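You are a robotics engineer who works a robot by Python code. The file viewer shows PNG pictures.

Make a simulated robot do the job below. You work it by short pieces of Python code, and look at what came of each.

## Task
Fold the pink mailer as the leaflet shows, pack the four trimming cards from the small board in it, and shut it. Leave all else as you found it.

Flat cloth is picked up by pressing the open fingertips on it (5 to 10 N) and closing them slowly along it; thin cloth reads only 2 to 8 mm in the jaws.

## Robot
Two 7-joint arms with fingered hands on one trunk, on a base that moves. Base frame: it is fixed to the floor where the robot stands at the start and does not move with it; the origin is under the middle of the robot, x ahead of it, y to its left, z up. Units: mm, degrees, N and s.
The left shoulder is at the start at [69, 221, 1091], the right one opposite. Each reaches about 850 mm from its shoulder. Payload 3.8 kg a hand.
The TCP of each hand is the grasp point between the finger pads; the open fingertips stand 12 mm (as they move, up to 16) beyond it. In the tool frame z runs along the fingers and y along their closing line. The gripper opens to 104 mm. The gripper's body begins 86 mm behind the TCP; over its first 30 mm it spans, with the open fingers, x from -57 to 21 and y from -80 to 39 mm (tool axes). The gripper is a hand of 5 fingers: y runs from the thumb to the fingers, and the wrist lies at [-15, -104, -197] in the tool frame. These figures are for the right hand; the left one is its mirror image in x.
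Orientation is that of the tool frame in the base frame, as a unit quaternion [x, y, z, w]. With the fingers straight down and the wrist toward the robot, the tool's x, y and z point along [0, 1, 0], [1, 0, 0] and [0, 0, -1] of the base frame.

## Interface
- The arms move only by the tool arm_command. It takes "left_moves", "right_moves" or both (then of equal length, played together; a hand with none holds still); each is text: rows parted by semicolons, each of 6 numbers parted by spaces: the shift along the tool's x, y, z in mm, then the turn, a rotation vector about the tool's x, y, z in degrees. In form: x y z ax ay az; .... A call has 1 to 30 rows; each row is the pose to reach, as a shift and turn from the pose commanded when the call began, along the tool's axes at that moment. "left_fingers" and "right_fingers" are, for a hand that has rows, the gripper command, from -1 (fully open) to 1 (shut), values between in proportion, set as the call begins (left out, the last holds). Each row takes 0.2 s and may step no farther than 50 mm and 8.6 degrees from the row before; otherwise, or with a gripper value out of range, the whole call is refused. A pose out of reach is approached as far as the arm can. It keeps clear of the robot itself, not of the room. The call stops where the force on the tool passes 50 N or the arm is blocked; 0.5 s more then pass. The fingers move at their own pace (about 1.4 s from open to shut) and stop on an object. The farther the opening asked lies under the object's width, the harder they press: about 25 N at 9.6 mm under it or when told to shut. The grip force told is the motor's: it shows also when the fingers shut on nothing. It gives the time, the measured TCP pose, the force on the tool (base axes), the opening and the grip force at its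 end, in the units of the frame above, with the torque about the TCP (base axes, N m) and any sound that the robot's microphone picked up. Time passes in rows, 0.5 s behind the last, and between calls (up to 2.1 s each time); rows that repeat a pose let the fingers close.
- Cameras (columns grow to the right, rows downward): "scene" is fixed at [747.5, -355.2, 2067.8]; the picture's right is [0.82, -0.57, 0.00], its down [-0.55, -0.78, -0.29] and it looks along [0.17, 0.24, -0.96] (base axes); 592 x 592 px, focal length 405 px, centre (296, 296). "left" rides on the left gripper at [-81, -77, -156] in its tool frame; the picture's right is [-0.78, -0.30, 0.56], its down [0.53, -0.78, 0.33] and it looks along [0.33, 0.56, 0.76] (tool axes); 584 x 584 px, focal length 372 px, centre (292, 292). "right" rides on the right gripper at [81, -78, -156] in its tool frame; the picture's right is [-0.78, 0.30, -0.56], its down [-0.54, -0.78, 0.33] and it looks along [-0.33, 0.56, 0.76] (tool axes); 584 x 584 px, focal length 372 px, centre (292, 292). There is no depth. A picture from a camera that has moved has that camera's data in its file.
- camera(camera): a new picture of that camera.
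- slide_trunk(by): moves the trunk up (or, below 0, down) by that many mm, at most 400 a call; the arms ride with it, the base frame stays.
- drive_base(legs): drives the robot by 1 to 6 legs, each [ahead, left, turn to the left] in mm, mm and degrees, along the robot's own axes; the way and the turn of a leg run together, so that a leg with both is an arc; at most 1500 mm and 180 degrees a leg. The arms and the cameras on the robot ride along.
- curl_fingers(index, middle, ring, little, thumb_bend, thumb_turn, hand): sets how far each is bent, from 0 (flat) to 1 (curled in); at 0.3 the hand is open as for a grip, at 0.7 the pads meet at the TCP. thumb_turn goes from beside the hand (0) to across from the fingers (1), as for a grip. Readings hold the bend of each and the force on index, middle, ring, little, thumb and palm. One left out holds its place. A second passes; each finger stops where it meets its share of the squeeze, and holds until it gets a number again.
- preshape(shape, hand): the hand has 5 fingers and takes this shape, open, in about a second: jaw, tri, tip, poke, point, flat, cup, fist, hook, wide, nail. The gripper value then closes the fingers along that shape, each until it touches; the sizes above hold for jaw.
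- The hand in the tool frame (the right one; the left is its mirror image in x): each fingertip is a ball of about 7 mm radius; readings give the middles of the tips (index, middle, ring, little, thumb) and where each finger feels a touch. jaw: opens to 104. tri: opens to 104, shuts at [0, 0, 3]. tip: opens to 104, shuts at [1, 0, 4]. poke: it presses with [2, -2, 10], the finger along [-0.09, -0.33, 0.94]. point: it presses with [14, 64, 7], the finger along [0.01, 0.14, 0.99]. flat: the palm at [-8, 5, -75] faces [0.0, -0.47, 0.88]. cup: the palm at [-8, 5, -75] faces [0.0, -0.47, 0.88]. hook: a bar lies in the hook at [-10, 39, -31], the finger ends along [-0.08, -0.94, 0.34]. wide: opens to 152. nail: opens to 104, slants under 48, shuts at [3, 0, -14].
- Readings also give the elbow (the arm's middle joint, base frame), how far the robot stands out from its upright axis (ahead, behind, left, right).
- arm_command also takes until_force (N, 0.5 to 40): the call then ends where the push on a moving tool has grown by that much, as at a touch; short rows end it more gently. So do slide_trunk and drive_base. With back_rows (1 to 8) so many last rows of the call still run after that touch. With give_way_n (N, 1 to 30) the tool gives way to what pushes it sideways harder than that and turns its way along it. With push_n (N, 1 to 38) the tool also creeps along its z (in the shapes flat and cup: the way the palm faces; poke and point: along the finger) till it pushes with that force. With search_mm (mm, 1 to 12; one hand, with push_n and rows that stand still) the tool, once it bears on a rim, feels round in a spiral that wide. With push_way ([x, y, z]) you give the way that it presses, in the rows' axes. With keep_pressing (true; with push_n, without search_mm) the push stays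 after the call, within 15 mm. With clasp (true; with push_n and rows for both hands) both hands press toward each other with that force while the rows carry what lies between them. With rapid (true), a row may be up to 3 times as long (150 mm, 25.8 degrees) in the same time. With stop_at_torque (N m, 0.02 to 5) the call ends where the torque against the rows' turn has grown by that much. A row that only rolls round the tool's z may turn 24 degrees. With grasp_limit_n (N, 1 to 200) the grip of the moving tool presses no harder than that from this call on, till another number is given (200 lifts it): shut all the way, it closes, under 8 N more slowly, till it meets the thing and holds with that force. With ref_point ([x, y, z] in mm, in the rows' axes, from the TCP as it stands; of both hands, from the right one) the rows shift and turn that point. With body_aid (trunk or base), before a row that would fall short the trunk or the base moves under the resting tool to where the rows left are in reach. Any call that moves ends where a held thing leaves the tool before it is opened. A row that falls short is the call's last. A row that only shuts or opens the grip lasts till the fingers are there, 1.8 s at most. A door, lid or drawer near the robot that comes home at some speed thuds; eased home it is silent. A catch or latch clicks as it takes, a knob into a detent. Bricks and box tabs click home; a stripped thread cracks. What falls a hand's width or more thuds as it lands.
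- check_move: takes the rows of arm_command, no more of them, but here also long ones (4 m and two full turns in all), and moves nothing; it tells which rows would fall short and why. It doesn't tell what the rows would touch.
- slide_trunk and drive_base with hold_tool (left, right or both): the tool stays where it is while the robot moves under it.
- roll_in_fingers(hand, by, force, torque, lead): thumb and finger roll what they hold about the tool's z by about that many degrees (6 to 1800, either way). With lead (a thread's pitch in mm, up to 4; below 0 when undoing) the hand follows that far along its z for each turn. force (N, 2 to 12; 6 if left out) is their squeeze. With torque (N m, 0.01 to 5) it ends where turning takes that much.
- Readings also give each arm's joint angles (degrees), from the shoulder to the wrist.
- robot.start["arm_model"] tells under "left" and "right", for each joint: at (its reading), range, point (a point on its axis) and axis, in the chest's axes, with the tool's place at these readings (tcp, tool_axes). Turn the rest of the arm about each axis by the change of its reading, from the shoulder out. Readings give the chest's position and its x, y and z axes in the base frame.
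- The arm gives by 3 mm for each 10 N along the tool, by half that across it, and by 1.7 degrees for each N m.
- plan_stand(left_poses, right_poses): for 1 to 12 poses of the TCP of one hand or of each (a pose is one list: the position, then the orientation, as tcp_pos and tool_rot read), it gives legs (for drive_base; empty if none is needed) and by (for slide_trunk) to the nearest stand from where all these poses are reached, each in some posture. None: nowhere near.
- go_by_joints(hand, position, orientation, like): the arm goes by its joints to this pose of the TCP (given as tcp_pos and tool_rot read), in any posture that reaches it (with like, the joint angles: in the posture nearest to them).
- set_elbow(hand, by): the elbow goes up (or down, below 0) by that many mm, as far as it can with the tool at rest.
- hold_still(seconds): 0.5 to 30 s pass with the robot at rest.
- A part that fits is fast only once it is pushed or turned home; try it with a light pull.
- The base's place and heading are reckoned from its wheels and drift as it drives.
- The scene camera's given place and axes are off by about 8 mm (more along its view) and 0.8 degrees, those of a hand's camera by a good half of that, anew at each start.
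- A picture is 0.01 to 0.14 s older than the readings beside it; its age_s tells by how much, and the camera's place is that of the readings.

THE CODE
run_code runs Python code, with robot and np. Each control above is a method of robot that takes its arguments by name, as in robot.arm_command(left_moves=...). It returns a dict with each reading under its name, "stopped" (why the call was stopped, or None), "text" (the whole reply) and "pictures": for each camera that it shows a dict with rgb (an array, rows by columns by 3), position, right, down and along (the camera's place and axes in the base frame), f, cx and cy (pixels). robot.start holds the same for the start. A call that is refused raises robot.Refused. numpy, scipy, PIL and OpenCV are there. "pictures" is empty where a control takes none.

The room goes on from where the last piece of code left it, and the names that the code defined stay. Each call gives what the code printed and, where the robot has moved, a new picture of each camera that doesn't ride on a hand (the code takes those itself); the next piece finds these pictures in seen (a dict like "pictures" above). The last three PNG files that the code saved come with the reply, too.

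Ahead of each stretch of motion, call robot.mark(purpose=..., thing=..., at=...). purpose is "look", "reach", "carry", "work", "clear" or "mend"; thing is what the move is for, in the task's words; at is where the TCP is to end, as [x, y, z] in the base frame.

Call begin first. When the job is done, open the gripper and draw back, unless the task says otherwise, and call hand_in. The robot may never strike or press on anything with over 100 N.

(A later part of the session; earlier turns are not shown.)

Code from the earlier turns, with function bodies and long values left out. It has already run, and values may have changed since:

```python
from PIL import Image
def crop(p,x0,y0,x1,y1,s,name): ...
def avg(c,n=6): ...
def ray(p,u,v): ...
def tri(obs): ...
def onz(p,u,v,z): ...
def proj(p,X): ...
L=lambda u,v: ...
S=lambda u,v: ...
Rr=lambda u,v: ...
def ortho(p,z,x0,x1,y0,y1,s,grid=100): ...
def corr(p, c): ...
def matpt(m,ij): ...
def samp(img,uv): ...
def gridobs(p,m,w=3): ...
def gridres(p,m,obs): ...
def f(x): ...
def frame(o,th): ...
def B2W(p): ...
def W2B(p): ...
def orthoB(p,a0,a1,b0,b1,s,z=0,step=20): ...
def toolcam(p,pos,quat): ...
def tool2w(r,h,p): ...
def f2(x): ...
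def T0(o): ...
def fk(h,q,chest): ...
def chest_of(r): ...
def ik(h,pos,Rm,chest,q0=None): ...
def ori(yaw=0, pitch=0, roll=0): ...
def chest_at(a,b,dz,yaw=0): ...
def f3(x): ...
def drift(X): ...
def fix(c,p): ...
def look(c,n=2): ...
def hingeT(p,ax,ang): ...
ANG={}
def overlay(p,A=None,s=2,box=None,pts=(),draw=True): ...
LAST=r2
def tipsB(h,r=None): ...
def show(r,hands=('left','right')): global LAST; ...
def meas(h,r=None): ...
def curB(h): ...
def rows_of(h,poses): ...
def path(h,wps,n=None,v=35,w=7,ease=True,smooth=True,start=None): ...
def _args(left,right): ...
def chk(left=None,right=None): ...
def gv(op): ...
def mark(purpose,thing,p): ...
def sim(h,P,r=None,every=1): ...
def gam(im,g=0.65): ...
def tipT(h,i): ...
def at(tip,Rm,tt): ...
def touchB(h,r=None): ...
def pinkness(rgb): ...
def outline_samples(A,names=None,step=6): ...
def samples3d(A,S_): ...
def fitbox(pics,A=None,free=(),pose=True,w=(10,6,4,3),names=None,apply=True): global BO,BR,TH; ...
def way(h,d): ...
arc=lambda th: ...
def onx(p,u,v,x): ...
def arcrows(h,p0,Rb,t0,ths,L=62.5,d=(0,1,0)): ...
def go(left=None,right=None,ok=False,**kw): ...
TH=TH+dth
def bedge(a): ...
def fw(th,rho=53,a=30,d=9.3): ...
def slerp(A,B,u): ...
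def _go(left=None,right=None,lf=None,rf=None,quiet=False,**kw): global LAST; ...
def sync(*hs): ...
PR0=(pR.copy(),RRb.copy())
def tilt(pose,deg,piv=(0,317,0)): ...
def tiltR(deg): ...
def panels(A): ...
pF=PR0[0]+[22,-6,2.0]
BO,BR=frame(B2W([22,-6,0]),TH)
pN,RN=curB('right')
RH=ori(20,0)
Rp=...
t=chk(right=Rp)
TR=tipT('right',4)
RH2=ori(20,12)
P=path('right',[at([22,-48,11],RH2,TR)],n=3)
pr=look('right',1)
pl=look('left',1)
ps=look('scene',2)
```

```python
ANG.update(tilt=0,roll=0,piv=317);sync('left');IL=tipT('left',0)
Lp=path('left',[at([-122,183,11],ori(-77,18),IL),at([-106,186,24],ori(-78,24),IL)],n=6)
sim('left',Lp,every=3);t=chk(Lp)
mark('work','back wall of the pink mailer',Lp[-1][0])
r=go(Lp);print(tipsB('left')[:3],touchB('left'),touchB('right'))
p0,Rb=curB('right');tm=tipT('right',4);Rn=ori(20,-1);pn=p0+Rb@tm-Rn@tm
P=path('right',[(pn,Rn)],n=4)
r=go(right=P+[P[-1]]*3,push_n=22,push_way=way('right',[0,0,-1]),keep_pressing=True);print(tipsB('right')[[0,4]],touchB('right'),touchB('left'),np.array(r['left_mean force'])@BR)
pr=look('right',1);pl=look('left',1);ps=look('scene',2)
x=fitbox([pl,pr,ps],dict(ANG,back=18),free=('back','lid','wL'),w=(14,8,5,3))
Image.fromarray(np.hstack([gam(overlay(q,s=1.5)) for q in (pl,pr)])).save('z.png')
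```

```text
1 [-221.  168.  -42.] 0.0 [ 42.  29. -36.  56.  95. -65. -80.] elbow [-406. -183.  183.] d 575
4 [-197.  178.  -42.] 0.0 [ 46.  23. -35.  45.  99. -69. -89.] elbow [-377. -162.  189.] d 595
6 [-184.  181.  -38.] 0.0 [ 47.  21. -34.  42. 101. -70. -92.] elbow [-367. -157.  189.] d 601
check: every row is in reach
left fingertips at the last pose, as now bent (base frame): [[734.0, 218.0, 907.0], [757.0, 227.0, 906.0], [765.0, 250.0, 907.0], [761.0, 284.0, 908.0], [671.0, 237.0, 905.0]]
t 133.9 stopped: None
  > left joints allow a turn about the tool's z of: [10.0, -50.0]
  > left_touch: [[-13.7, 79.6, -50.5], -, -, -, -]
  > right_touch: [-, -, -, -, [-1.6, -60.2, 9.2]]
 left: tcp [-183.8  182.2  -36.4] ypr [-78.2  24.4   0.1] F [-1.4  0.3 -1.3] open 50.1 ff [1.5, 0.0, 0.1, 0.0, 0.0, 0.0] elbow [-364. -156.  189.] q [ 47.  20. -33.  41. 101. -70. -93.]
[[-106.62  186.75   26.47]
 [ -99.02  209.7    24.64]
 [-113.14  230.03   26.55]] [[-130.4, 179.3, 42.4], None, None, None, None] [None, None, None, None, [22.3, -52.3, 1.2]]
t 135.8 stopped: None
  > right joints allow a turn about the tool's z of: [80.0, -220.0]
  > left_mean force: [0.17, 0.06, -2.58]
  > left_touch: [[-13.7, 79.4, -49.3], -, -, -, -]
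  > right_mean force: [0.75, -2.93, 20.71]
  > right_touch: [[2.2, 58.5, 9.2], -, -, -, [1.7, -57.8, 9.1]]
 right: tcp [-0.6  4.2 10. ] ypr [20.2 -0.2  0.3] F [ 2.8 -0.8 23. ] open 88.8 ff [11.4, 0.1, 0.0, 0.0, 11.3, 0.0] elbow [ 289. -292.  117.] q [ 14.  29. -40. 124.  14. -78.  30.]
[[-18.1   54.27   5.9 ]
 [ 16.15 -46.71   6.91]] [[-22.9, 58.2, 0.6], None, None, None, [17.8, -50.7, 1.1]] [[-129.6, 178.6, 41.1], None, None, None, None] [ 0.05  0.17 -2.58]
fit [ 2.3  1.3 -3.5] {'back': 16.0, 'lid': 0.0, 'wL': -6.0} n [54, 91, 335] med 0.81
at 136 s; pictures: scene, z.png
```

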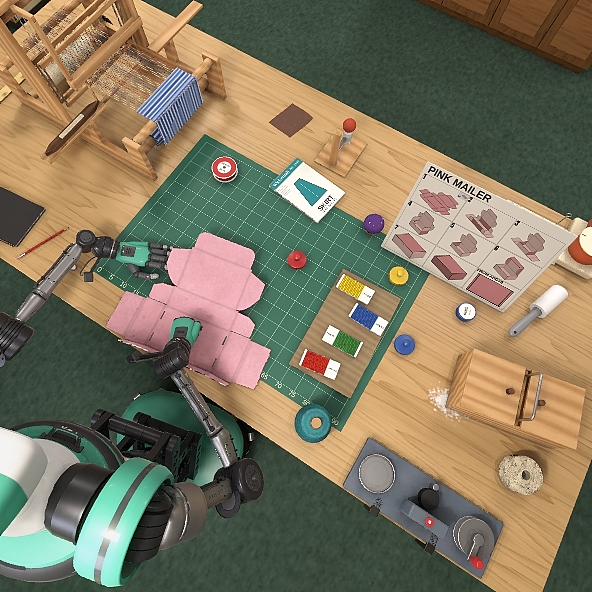

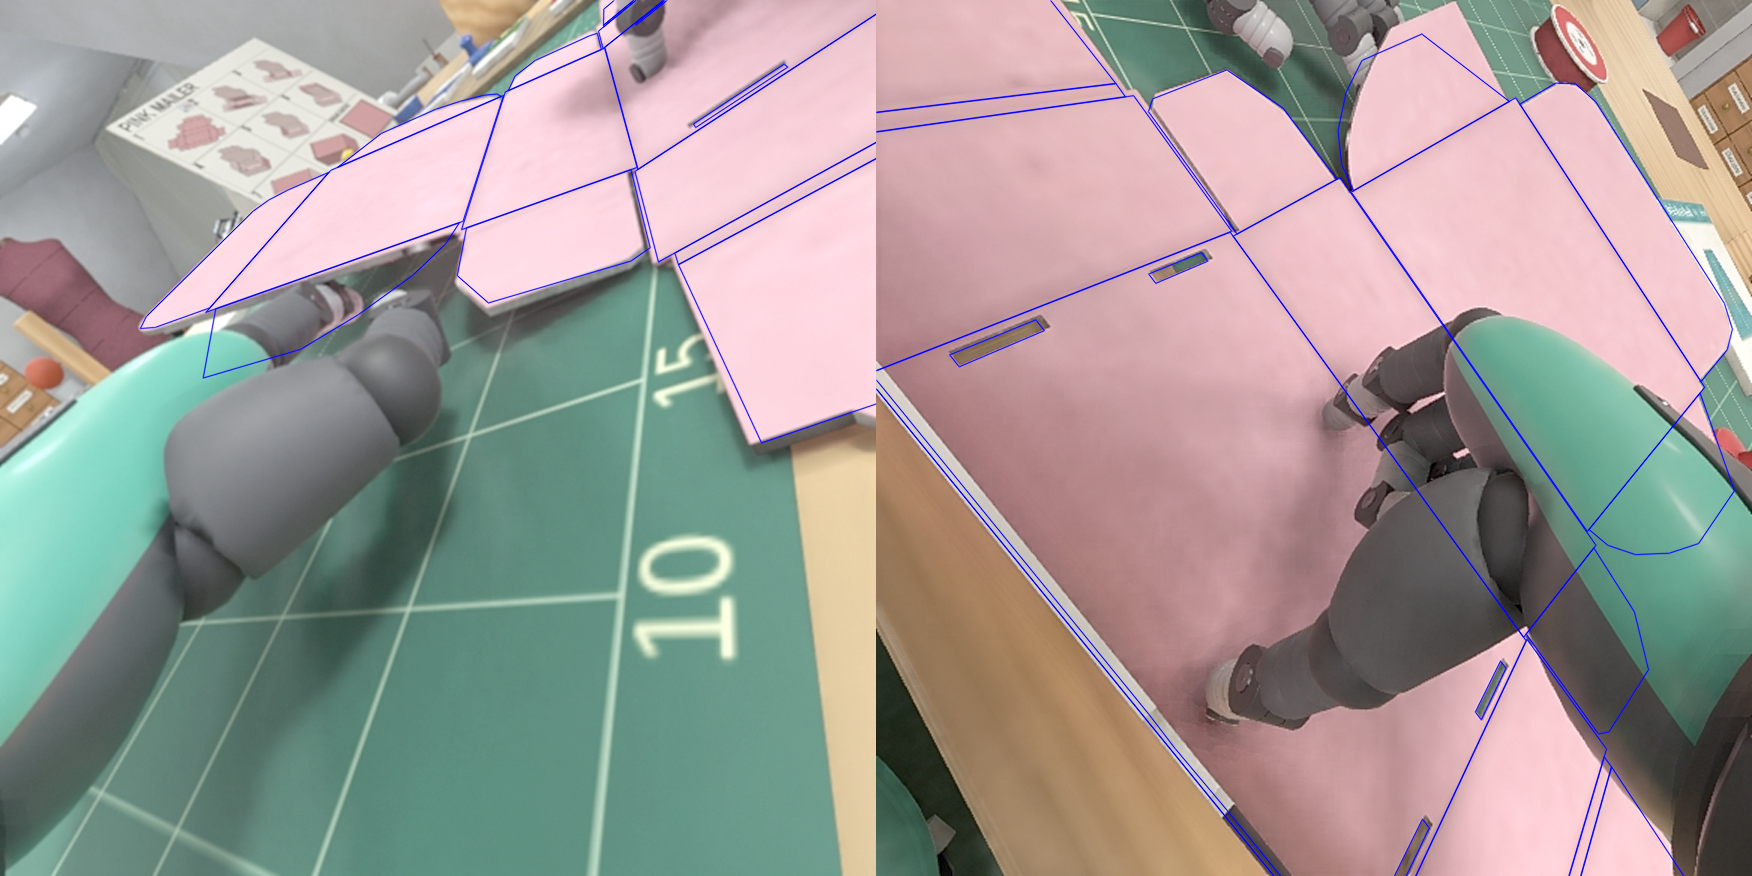

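```python
ANG.update(wL=12,lid=0);print(TH,tipsB('left')[0],curB('left')[0])
def bw(th,a,r=118,d=9.3):
    t=np.radians(th);return np.array([a,67+r*np.cos(t)+d*np.sin(t),r*np.sin(t)-d*np.cos(t)])
Lp=path('left',[at([-112,177,38],ori(-76,31),IL),at(bw(32,-103),ori(-81,37),IL),at(bw(45,-98),ori(-87,38),IL),at(bw(60,-97),ori(-92,34),IL),at(bw(72,-97),ori(-94,30),IL),at(bw(83,-97),ori(-95,26),IL)],n=13)
sim('left',Lp,every=3);t=chk(Lp)
mark('work','back wall of the pink mailer',Lp[-1][0])
if 'every row is in reach' in t:
    r=go(Lp+[Lp[-1]]*2);print(tipsB('left')[[0,1,4]],touchB('left'),touchB('right'),np.array(r['left_mean force'])@BR)
pr=look('right',1);pl=look('left',1);ps=look('scene',2)
x=fitbox([pl,pr,ps],dict(ANG,back=78),free=('back','lid','wL'),w=(14,8,5,3),apply=False)
A_=dict(ANG,back=x[3],lid=x[4],wL=x[5])
Image.fromarray(np.hstack([gam(overlay(q,A_,s=1.5)) for q in (pl,pr)])).save('z.png')
Image.fromarray(overlay(ps,A_,s=4,box=(70,210,290,410))).save('s.png')
```

```text
32.42581661270654 [-118.27  177.93   23.74] [-196.46  168.04  -38.36]
1 [-191.  169.  -37.] 0.0 [ 48.  19. -32.  37. 102. -71. -96.] elbow [-350. -176.  192.] d 607
4 [-174.  173.  -30.] 0.2 [  59.   10.  -29.   11.  106.  -79. -111.] elbow [-311. -138.  231.] d 623
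7 [-158.  167.   -5.] 8.7 [  61.    9.  -30.   11.  107.  -86. -113.] elbow [-306. -133.  239.] d 623
10 [-163.  139.   31.] 0.0 [ 54.  17. -33.  36. 105. -89. -99.] elbow [-342. -157.  215.] d 608
13 [-170.  108.   51.] 0.0 [ 48.  25. -34.  59. 103. -87. -87.] elbow [-380. -188.  196.] d 570
check: left hand would fall short: row 5, 6, 7, 8 (row 5: the arm is stretched; short by 6.0 mm and 2.0 degrees; another posture of the arm reaches the last pose; with body_aid the robot looks for a place from which the rows are in reach)
left fingertips at the last pose, as now bent (base frame): [[672.0, 154.0, 997.0], [696.0, 153.0, 999.0], [712.0, 172.0, 1000.0], [720.0, 205.0, 999.0], [620.0, 194.0, 996.0]]
fit [-0.1  0.9 -0.2] {'back': 36.0, 'lid': 65.0, 'wL': 3.0} n [32, 33, 299] med 1.11
at 136 s; pictures: scene, z.png, s.png
```

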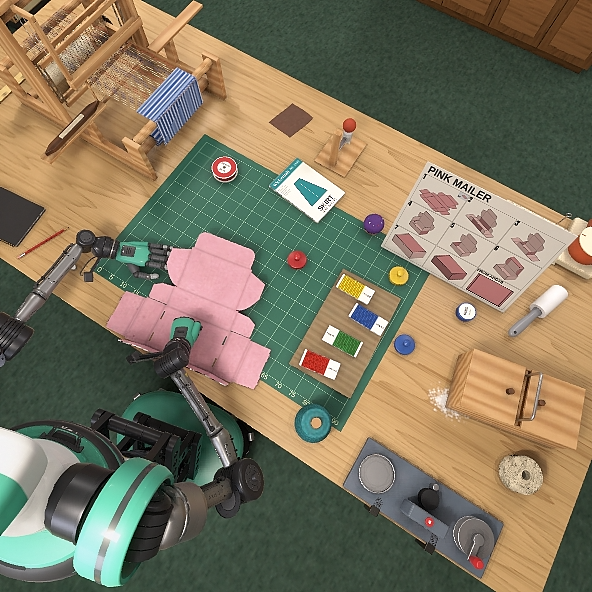

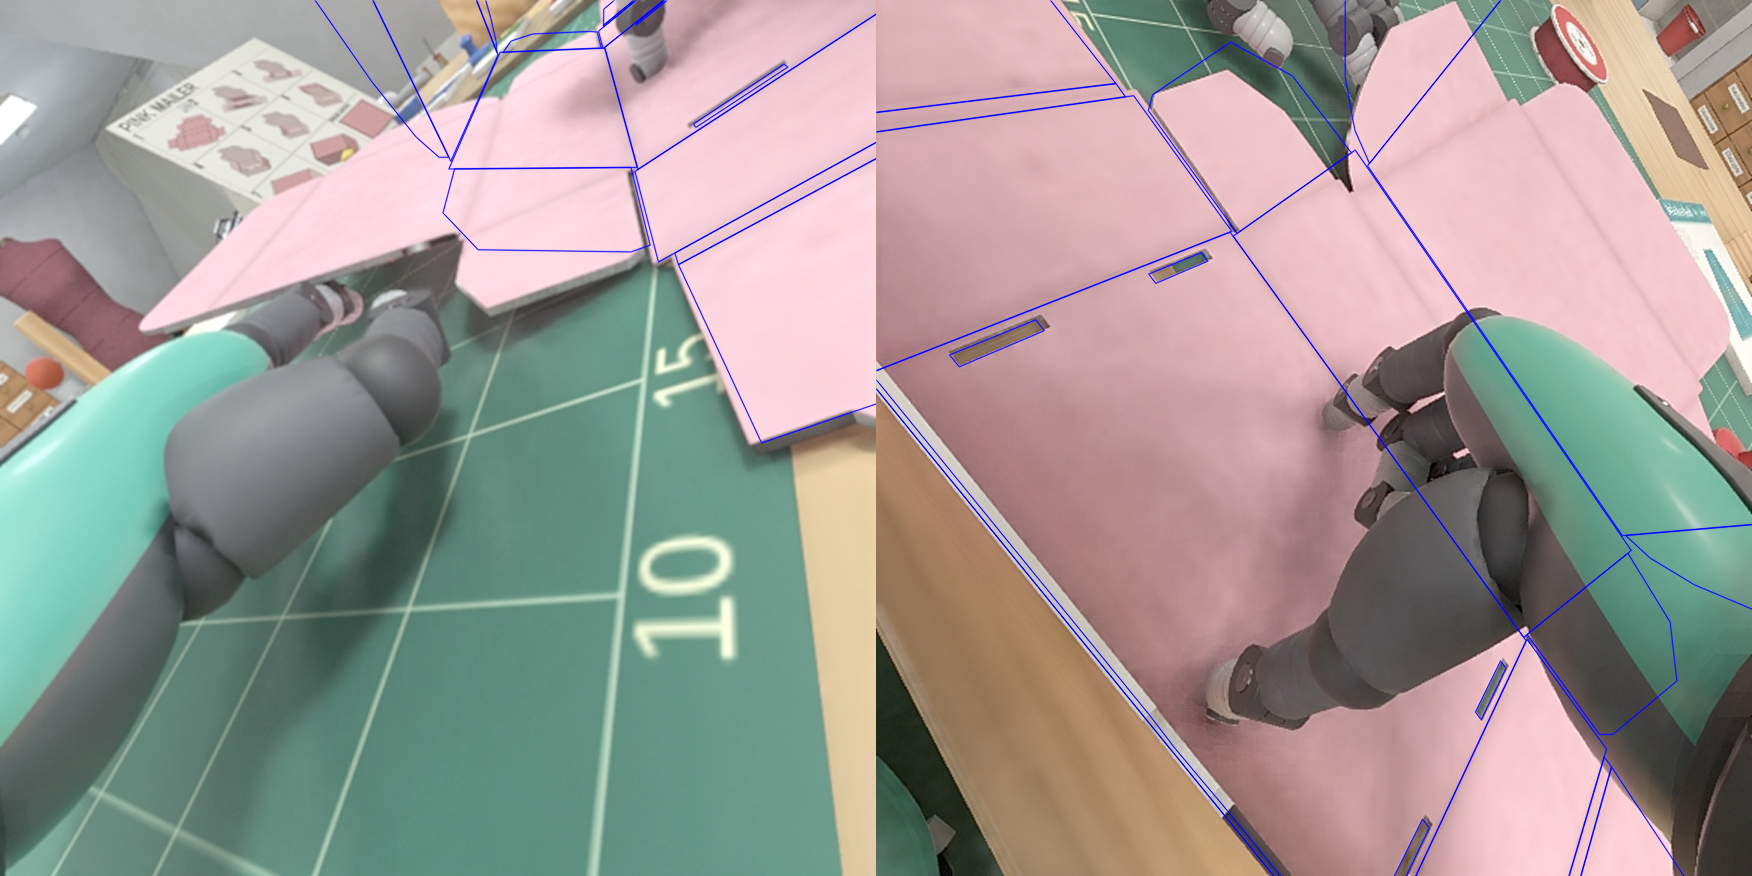

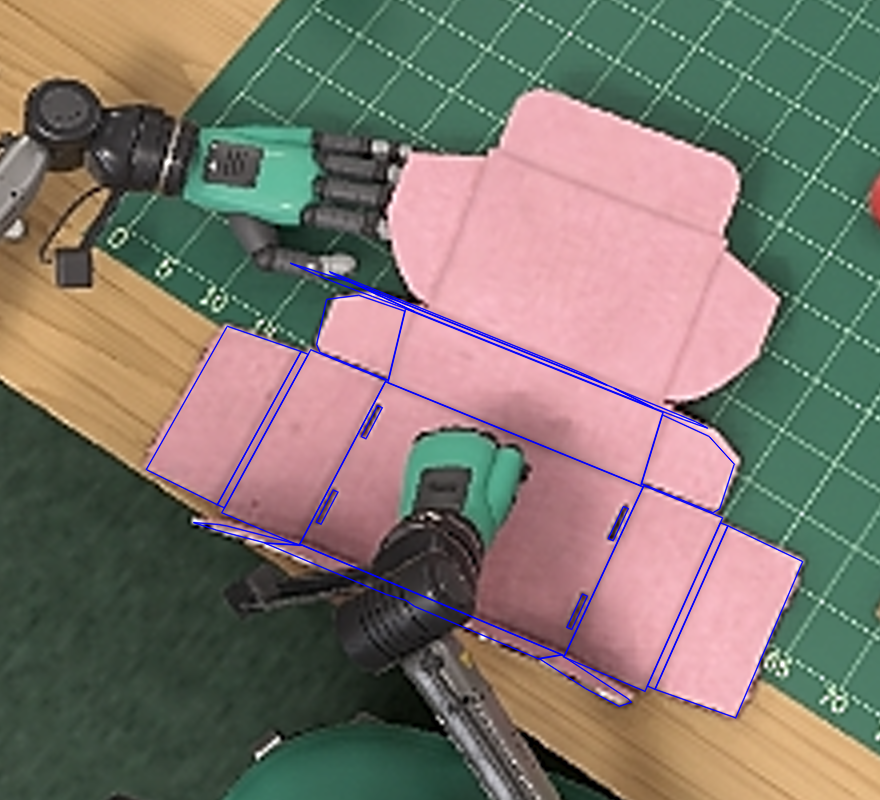

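```python
Lp=path('left',[at([-113,175,38],ori(-74,30),IL),at(bw(32,-107,114),ori(-75,34),IL),at(bw(45,-103,113),ori(-80,34),IL),at(bw(60,-98,114),ori(-87,31),IL),at(bw(72,-97,116),ori(-92,28),IL),at(bw(83,-97,118),ori(-95,25),IL)],n=13)
sim('left',Lp,every=2);t=chk(Lp)
if 'every row is in reach' in t:
    r=go(Lp+[Lp[-1]]*2);print(tipsB('left')[[0,1,4]],touchB('left'),touchB('right'),np.array(r['left_mean force'])@BR)
    pr=look('right',1);pl=look('left',1);ps=look('scene',2)
    x=fitbox([pl,pr,ps],dict(ANG,back=78),free=('back','lid','wL'),w=(14,8,5,3),apply=False)
    A_=dict(ANG,back=x[3],lid=x[4],wL=x[5])
    Image.fromarray(np.hstack([gam(overlay(q,A_,s=1.5)) for q in (pl,pr)])).save('z.png')
    Image.fromarray(overlay(ps,A_,s=4,box=(70,210,290,410))).save('s.png')
```

```text
1 [-192.  168.  -37.] 0.0 [ 47.  20. -32.  40. 102. -70. -94.] elbow [-354. -182.  189.] d 603
3 [-182.  166.  -31.] 0.0 [ 46.  19. -30.  40. 105. -71. -96.] elbow [-352. -185.  183.] d 603
5 [-171.  160.  -15.] 0.0 [ 45.  19. -29.  41. 107. -74. -97.] elbow [-351. -186.  182.] d 601
7 [-168.  149.    8.] 0.0 [ 47.  20. -31.  45. 106. -78. -95.] elbow [-357. -183.  188.] d 596
9 [-167.  138.   25.] 0.0 [ 49.  21. -33.  47. 105. -82. -92.] elbow [-362. -180.  195.] d 591
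11 [-169.  126.   40.] 0.0 [ 49.  23. -34.  52. 104. -85. -90.] elbow [-370. -180.  199.] d 584
13 [-172.  108.   52.] 0.0 [ 48.  26. -35.  59. 103. -87. -86.] elbow [-383. -188.  198.] d 568
check: every row is in reach
left fingertips at the last pose, as now bent (base frame): [[673.0, 154.0, 997.0], [697.0, 153.0, 999.0], [712.0, 172.0, 1000.0], [720.0, 205.0, 1000.0], [620.0, 194.0, 997.0]]
t 139.3 stopped: None
  > left joints allow a turn about the tool's z of: [50.0, -250.0]
  > left_mean force: [1.01, 0.22, -0.63]
  > left_touch: [[-14.8, 96.0, -23.5], -, -, -, -]
  > right_mean force: [0.33, -1.19, 22.04]
  > right_touch: [[2.2, 58.3, 8.8], -, -, -, [2.6, -59.0, 8.8]]
 left: tcp [-172.2  107.8   52.7] ypr [-94.6  25.3  -0.2] F [ 0.6  1.4 -0.6] open 50.9 ff [1.9, 0.0, 0.1, 0.0, 0.1, 0.0] elbow [-387. -188.  198.] q [ 48.  26. -35.  60. 104. -86. -86.]
[[ -97.13   91.76  114.18]
 [ -84.08  110.36  115.12]
 [-157.55   67.64  114.16]] [[-96.9, 86.9, 115.0], None, None, None, None] [[-29.0, 54.6, 1.5], None, None, None, [17.4, -53.1, 1.8]] [ 0.36  0.97 -0.63]
fit [ 0.6 -1.1 -0.5] {'back': 81.0, 'lid': -7.0, 'wL': 17.0} n [87, 58, 312] med 1.43
at 139 s; pictures: scene, z.png, s.png
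```

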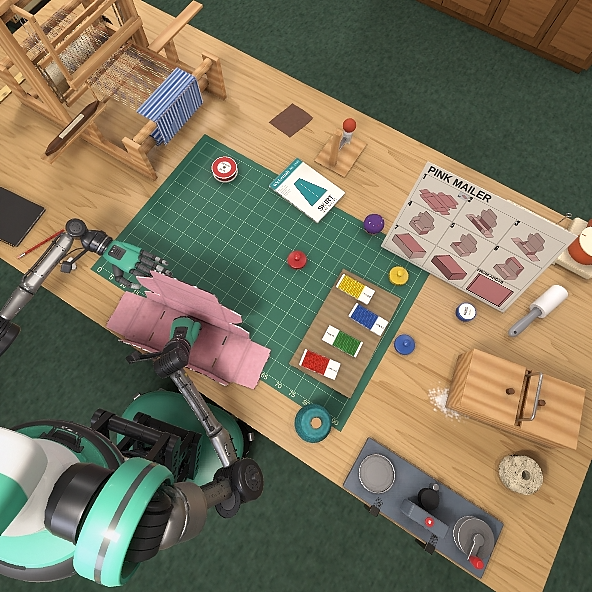

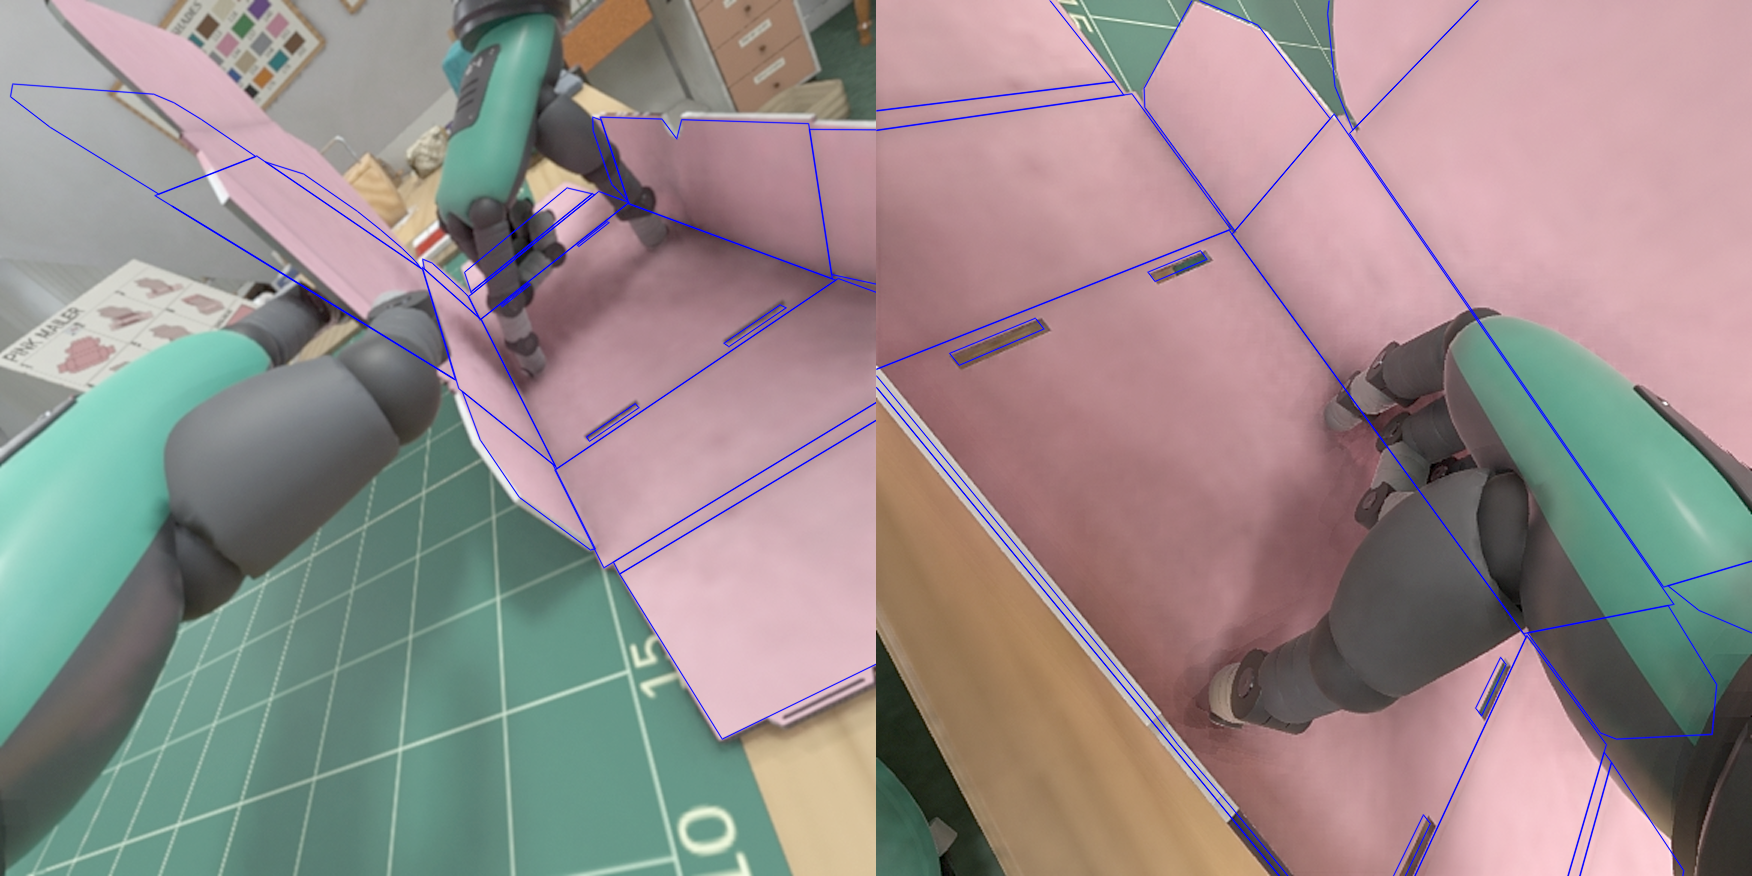

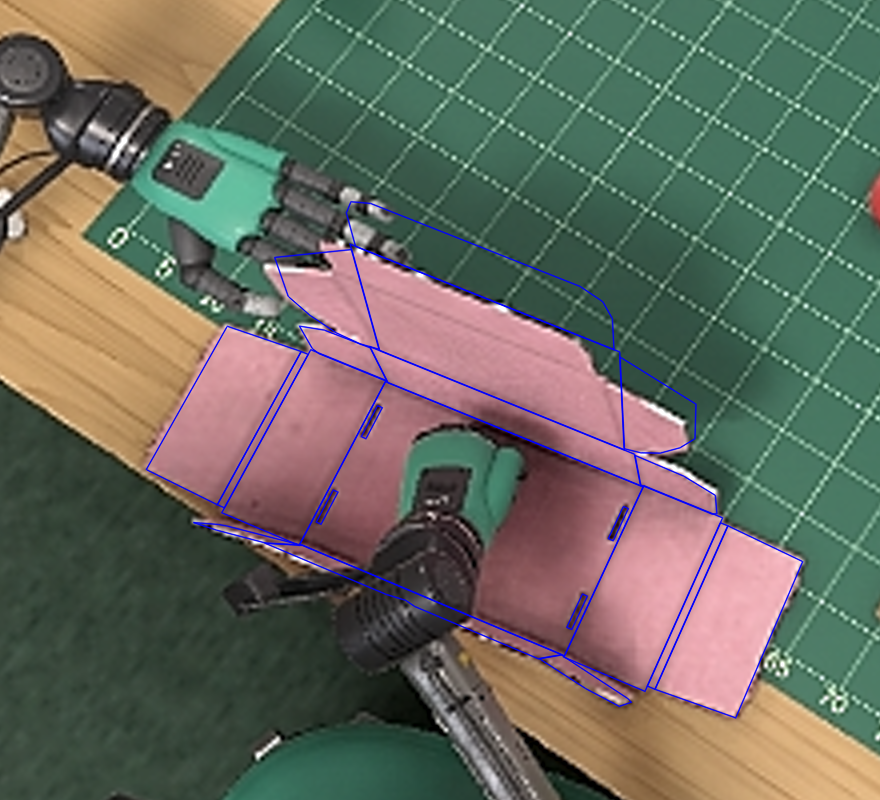

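```python
sync('left');IL=np.array([-11.3,95.6,-25.7])
Lp=path('left',[at(bw(65,-97,114),ori(-88,26),IL),at(bw(50,-100,112),ori(-82,30),IL),at(bw(38,-103,112),ori(-77,33),IL)],n=6)
t=chk(Lp)
r=go(Lp+[Lp[-1]]*2);print(tipsB('left')[[0,4]],touchB('left'),np.array(r['left_mean force'])@BR)
pr=look('right',1);pl=look('left',1);ps=look('scene',2)
x=fitbox([pl,pr,ps],dict(ANG,back=42,lid=2,wL=8),free=('back','lid','wL'),w=(14,8,5,3))
Image.fromarray(np.hstack([gam(overlay(q,s=1.3)) for q in (pl,pr)])).save('z.png')
```

```text
check: every row is in reach
left fingertips at the last pose, as now bent (base frame): [[731.0, 196.0, 943.0], [753.0, 202.0, 945.0], [762.0, 225.0, 945.0], [760.0, 259.0, 942.0], [669.0, 217.0, 934.0]]
t 142.1 stopped: None
  > left joints allow a turn about the tool's z of: [10.0, -50.0]
  > left_mean force: [0.28, 0.2, -0.39]
  > left_touch: [[-16.9, 69.1, -58.8], -, -, -, -]
  > right_mean force: [0.58, -0.64, 21.73]
  > right_touch: [[2.4, 58.0, 8.5], -, -, -, [3.2, -58.8, 9.0]]
 left: tcp [-168.4  158.4  -10.2] ypr [-77.8  33.2   0.6] F [-0.3 -0.8 -0.8] open 50.5 ff [0.5, 0.0, 0.1, 0.0, 0.0, 0.0] elbow [-353. -186.  180.] q [ 44.  20. -29.  45. 106. -74. -95.]
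[[-100.92  161.84   62.95]
 [-151.63  121.81   51.92]] [[-139.5, 146.7, 76.7], None, None, None, None] [-0.02  0.34 -0.39]
fit [ 0.6  0.2 -0.3] {'back': 42.0, 'lid': -0.0, 'wL': 6.0} n [78, 57, 330] med 1.1
at 142 s; pictures: scene, z.png
```

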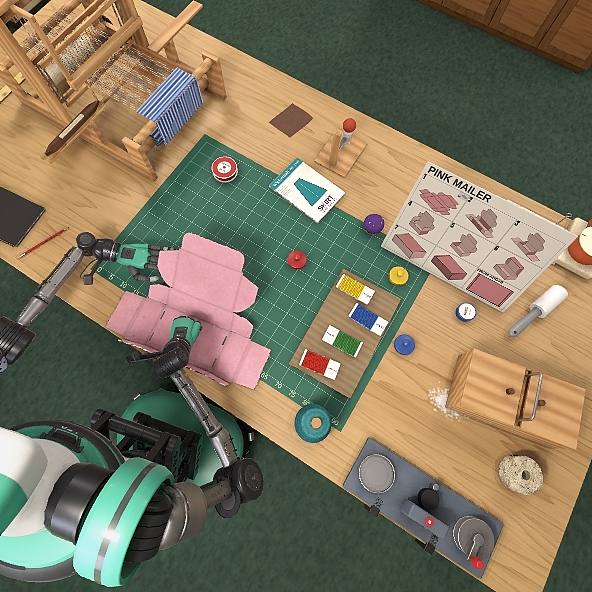

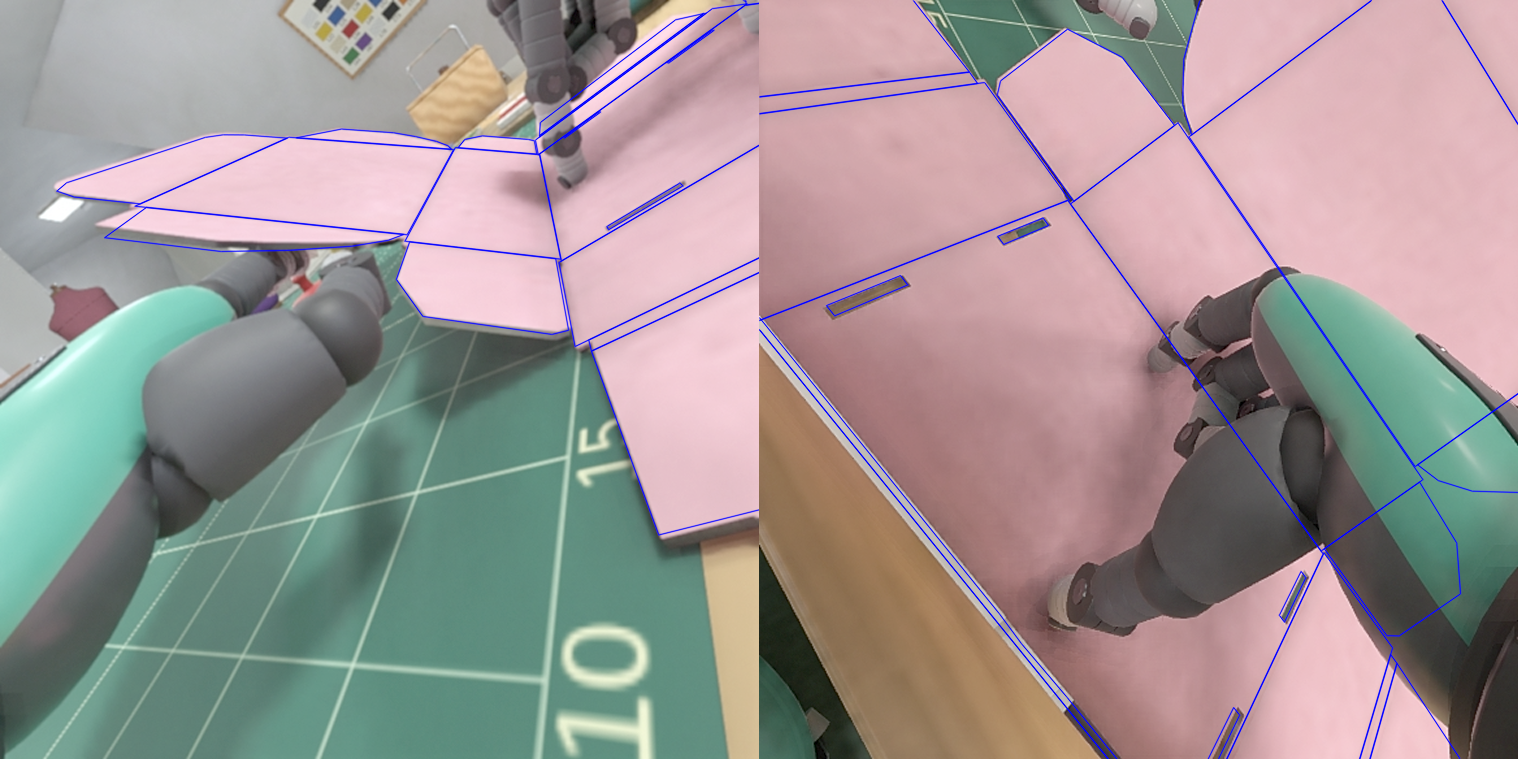

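```python
sync('left');pR,RRb=curB('right');print(pR,W2B(LAST['right_tcp_pos']))
Lp=path('left',[at(bw(29,-106,112),ori(-74,33),IL)],n=3)
RH=ori(20,0)
Rp=[(pR,RRb)]*2+path('right',[(pR+[0,0,24],RRb),([110,0,30],RH),([210,0,26],RH),([210,0,13],RH)],n=9)
sim('right',Rp,every=3);t=chk(Lp,Rp)
mark('reach','hold down the pink mailer',[210,0,10])
if 'every row is in reach' in t:
    r=go(Lp,Rp,rf=gv(91),ok=True);print(tipsB('right')[[0,4]],touchB('left'),touchB('right'))
    pr=look('right',1);pl=look('left',1);ps=look('scene',2)
    x=fitbox([pl,pr,ps],dict(ANG,back=33),free=('back',),w=(14,8,5,3));print(tipsB('right')[[0,4]])
    Image.fromarray(np.hstack([gam(overlay(q,s=1.3)) for q in (pl,pr)])).save('z.png')
```

```text
[-4.41  2.61  3.1 ] [-4.27  1.69 10.4 ]
1 [-4.  3.  3.] 0.0 [ 15.  29. -40. 122.  13. -78.  30.] elbow [ 302. -277.  116.] d 353
4 [ 5.  2. 28.] 0.0 [ 16.  30. -38. 126.  15. -82.  30.] elbow [ 307. -273.  120.] d 337
7 [114.   0.  30.] 0.0 [  2.  47. -21. 132.  27. -72.  28.] elbow [ 388. -326.  162.] d 307
10 [208.   0.  27.] 0.0 [-17.  58.   2. 130.  43. -59.  19.] elbow [ 433. -372.  214.] d 316
11 [210.   0.  13.] 0.0 [-18.  57.   0. 129.  41. -58.  18.] elbow [ 430. -375.  211.] d 323
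check: every row is in reach
left fingertips at the last pose, as now bent (base frame): [[736.0, 203.0, 927.0], [759.0, 211.0, 928.0], [766.0, 234.0, 927.0], [763.0, 268.0, 924.0], [674.0, 221.0, 917.0]]
right fingertips at the last pose, as now bent (base frame): [[791.0, -118.0, 886.0], [763.0, -166.0, 937.0], [773.0, -180.0, 946.0], [782.0, -187.0, 952.0], [725.0, -200.0, 886.0]]
t 145.5 stopped: None
  > left joints allow a turn about the tool's z of: [10.0, -50.0]
  > right joints allow a turn about the tool's z of: [120.0, -210.0]
  > right_touch: [[2.4, 55.5, 8.9], -, -, -, [-0.3, -58.0, 9.5]]
 left: tcp [-174.2  163.   -28.5] ypr [-73.4  33.1  -0.4] F [ 0.6 -0.4 -0.1] open 50.6 ff [0.2, 0.0, 0.0, 0.0, 0.0, 0.0] elbow [-349. -189.  175.] q [ 44.  19. -28.  42. 105. -71. -96.]
 right: tcp [210.2  -2.3   8.7] ypr [19.9  0.3  0.3] F [-0.3 -1.5  5.7] open 88.3 ff [2.8, 0.0, 0.0, 0.0, 3.3, 0.0] elbow [ 444. -369.  232.] q [-20.  62.  -0. 129.  41. -53.  22.]
[[192.5   47.61   5.73]
 [229.06 -52.74   6.56]] None [[189.1, 49.1, 0.1], None, None, None, [230.2, -56.8, -1.1]]
fit [-0.  -1.3  0.3] {'back': 32.0} n [73, 54, 382] med 1.37
[[192.79  47.92   5.73]
 [228.83 -52.63   6.56]]
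at 146 s; pictures: scene, z.png
```

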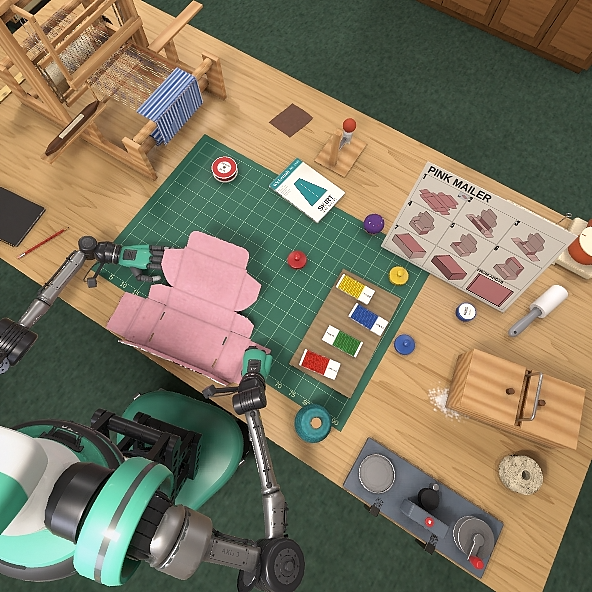

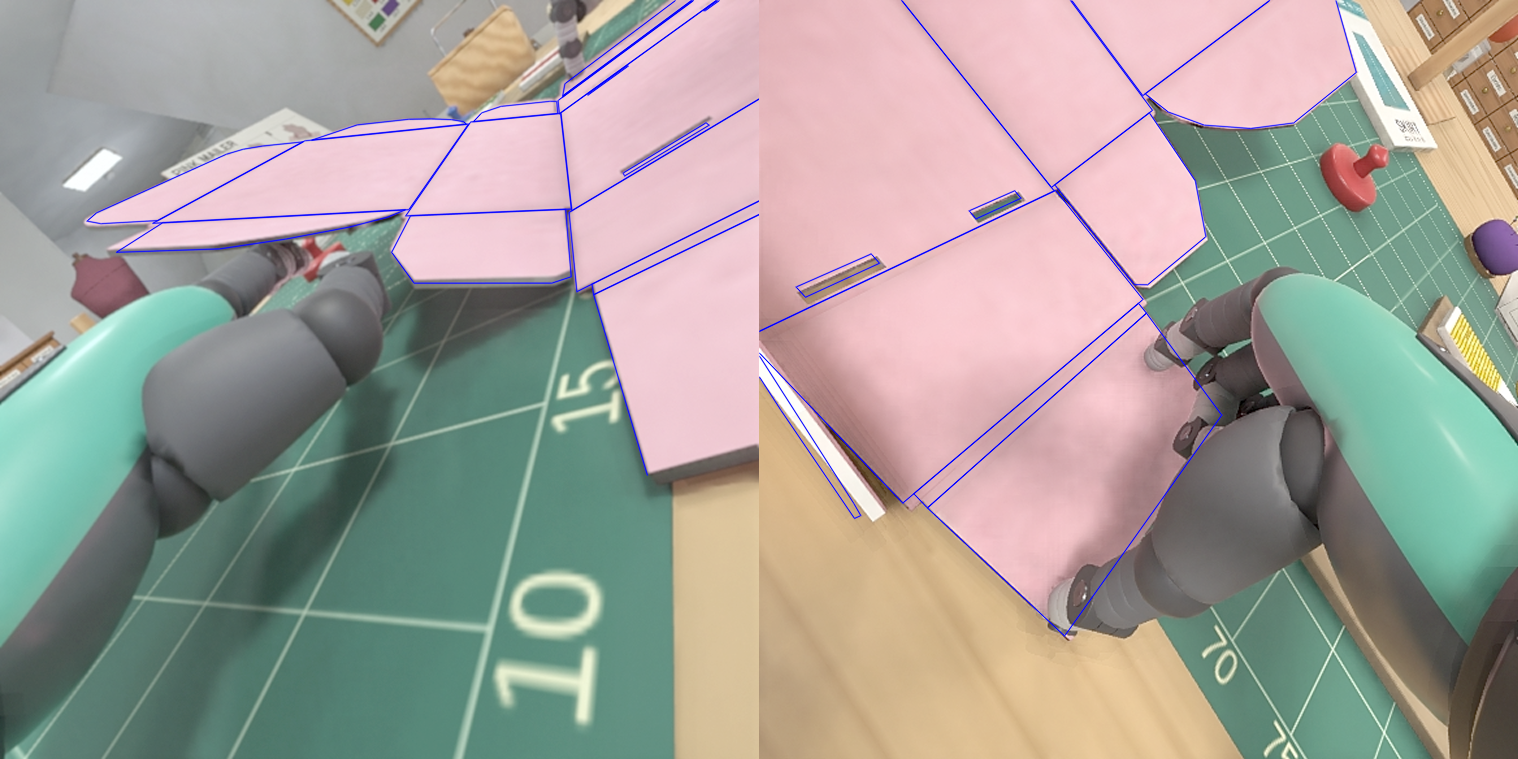

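```python
sync('right');pR,RRb=curB('right')
r=go(right=[(pR+[-2,3.5,1],RRb)]*5,push_n=26,keep_pressing=True);print(touchB('right'))
sync('left')
Lp=path('left',[at(bw(45,-103,112),ori(-80,33),IL),at(bw(62,-99,113),ori(-87,31),IL),at(bw(83,-98,114),ori(-95,26),IL),at(bw(105,-98,113),ori(-97,22),IL),at(bw(128,-98,110),ori(-97,20),IL)],n=14)
sim('left',Lp,every=3);t=chk(Lp)
mark('work','back wall of the pink mailer',Lp[-1][0])
if 'every row is in reach' in t:
    r=go(Lp);print(tipsB('left')[[0,4]],touchB('left'),touchB('right'))
    pr=look('right',1);pl=look('left',1);ps=look('scene',2)
    A_=dict(ANG,back=120,lid=6)
    Image.fromarray(np.hstack([gam(overlay(q,A_,s=1.5)) for q in (pl,pr)])).save('z.png')
    Image.fromarray(overlay(ps,A_,s=4,box=(70,230,290,430))).save('s.png')
```

```text
t 147.0 stopped: None
  > right joints allow a turn about the tool's z of: [120.0, -200.0]
  > left_mean force: [-0.01, 0.17, -0.07]
  > right_mean force: [-3.33, -4.92, 24.79]
  > right_touch: [[0.4, 54.8, 9.4], -, -, -, [0.1, -60.8, 7.8]]
 right: tcp [208.    1.3  10. ] ypr [19.8  1.2  0.2] F [ 2.  -5.5 27. ] open 92.8 ff [14.7, 0.0, 0.0, 0.0, 11.8, 0.0] elbow [ 440. -368.  228.] q [-19.  61.  -2. 128.  40. -53.  22.]
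[[188.9, 52.9, 1.7], None, None, None, [228.4, -55.7, 1.0]]
1 [-172.  159.  -16.] 0.0 [ 44.  19. -29.  44. 105. -73. -95.] elbow [-355. -191.  178.] d 597
4 [-169.  144.   14.] 0.0 [ 46.  21. -31.  48. 105. -79. -93.] elbow [-362. -185.  187.] d 591
7 [-170.  118.   42.] 0.0 [ 47.  24. -33.  56. 103. -85. -88.] elbow [-376. -187.  194.] d 576
10 [-174.   76.   52.] 0.0 [ 42.  30. -34.  72. 102. -86. -82.] elbow [-404. -213.  186.] d 538
13 [-177.   38.   42.] 0.0 [ 36.  36. -33.  83. 102. -83. -79.] elbow [-426. -244.  177.] d 504
14 [-177.   28.   36.] 0.0 [ 33.  37. -33.  86. 101. -82. -78.] elbow [-431. -253.  175.] d 496
check: every row is in reach
left fingertips at the last pose, as now bent (base frame): [[602.0, 107.0, 973.0], [626.0, 106.0, 970.0], [642.0, 124.0, 972.0], [652.0, 157.0, 975.0], [552.0, 149.0, 976.0]]
t 150.3 stopped: None
  > left joints allow a turn about the tool's z of: [110.0, -160.0]
  > left_touch: [[-13.3, 96.1, -22.3], -, -, -, -]
  > right_touch: [[1.4, 47.1, 10.4], -, -, -, [1.7, -60.5, 9.3]]
 left: tcp [-176.6   28.    33.7] ypr [-97.2  20.1   0.1] F [-1.5  1.4  0.2] open 51.6 ff [1.5, 0.0, 0.0, 0.0, 0.0, 0.0] elbow [-431. -250.  175.] q [ 34.  37. -34.  86. 102. -82. -79.]
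[[ -96.43    7.51   90.65]
 [-159.46  -14.33   92.89]] [[-96.3, 4.5, 87.6], None, None, None, None] [[189.7, 47.9, 0.2], None, None, None, [225.9, -53.4, -0.1]]
at 150 s; pictures: scene, z.png, s.png
```

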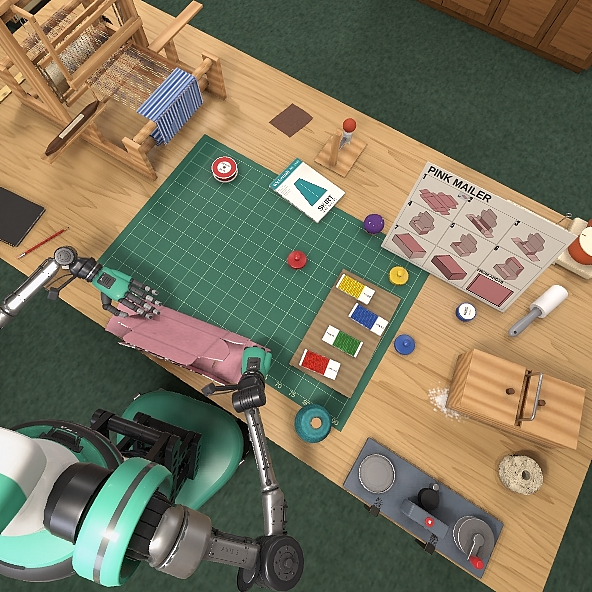

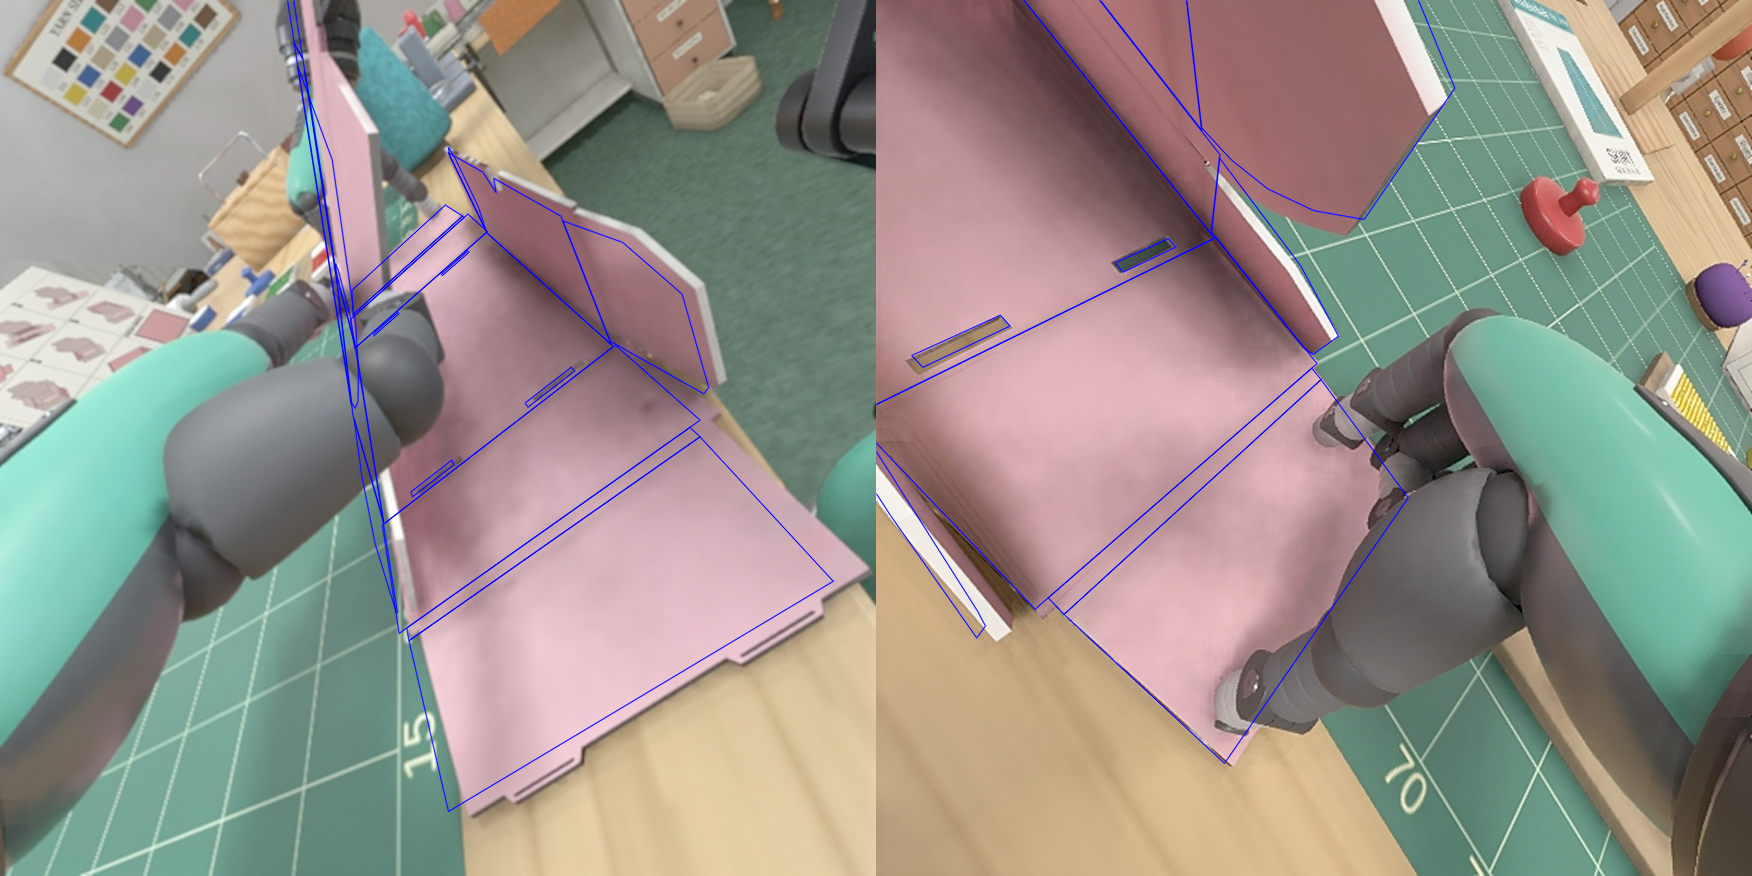

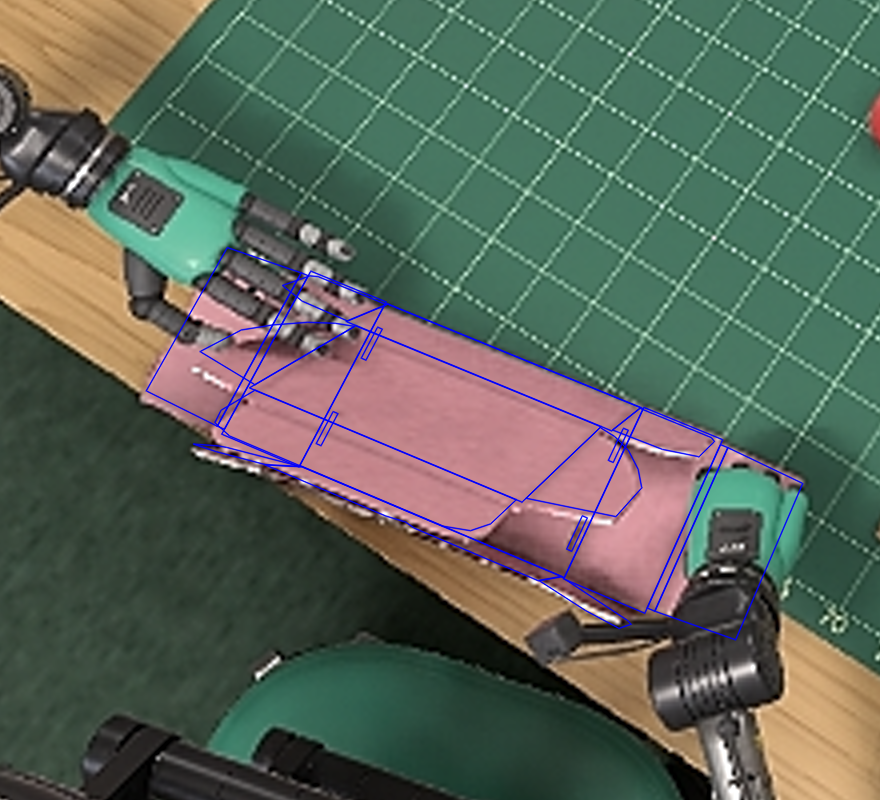

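```python
x=fitbox([pl,pr,ps],dict(ANG,back=122,lid=6,wL=12),free=('back','lid'),w=(14,8,5,3))
Lp=path('left',[at(bw(140,-99,108),ori(-97,18),IL),at(bw(154,-99,106),ori(-97,16),IL)],n=5)
r=go(Lp+[Lp[-1]]*2);print(tipsB('left')[[0,4]],touchB('left'),touchB('right'),np.array(r['left_mean force'])@BR)
pr=look('right',1);pl=look('left',1);ps=look('scene',2)
x=fitbox([pl,pr,ps],dict(ANG,back=146,lid=8),free=('back','lid'),w=(14,8,5,3),apply=False)
A_=dict(ANG,back=x[3],lid=x[4])
Image.fromarray(np.hstack([gam(overlay(q,A_,s=1.5)) for q in (pl,pr)])).save('z.png')
```

```text
fit [-3.5 -2.3  0.8] {'back': 121.0, 'lid': 6.0} n [214, 27, 303] med 1.12
t 152.2 stopped: None
  > left joints allow a turn about the tool's z of: [120.0, -160.0]
  > left_mean force: [1.57, 2.24, 5.04]
  > left_touch: [[-11.0, 99.5, -24.8], [7.9, 106.2, -15.0], -, -, -]
  > right_mean force: [0.24, 0.01, 25.11]
  > right_touch: [[1.5, 47.2, 10.4], -, -, -, [0.8, -59.6, 9.1]]
 left: tcp [-182.2   -1.4    5.2] ypr [-97.   16.9  -0. ] F [-0.5  2.4  5. ] open 53.3 ff [4.3, 1.1, 0.0, 0.0, 0.0, 0.0] elbow [-450. -273.  174.] q [ 27.  42. -35.  93. 100. -77. -78.]
[[ -96.54  -21.38   61.33]
 [-161.61  -42.28   63.94]] [[-96.2, -23.0, 57.8], [-84.7, -5.4, 50.4], None, None, None] [[193.8, 47.4, 0.2], None, None, None, [229.2, -53.4, 0.1]] [-1.01  2.54  5.04]
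fit [-0.1 -0.5  0.8] {'back': 136.0, 'lid': 22.0} n [166, 79, 234] med 0.85
at 152 s; pictures: scene, z.png
```

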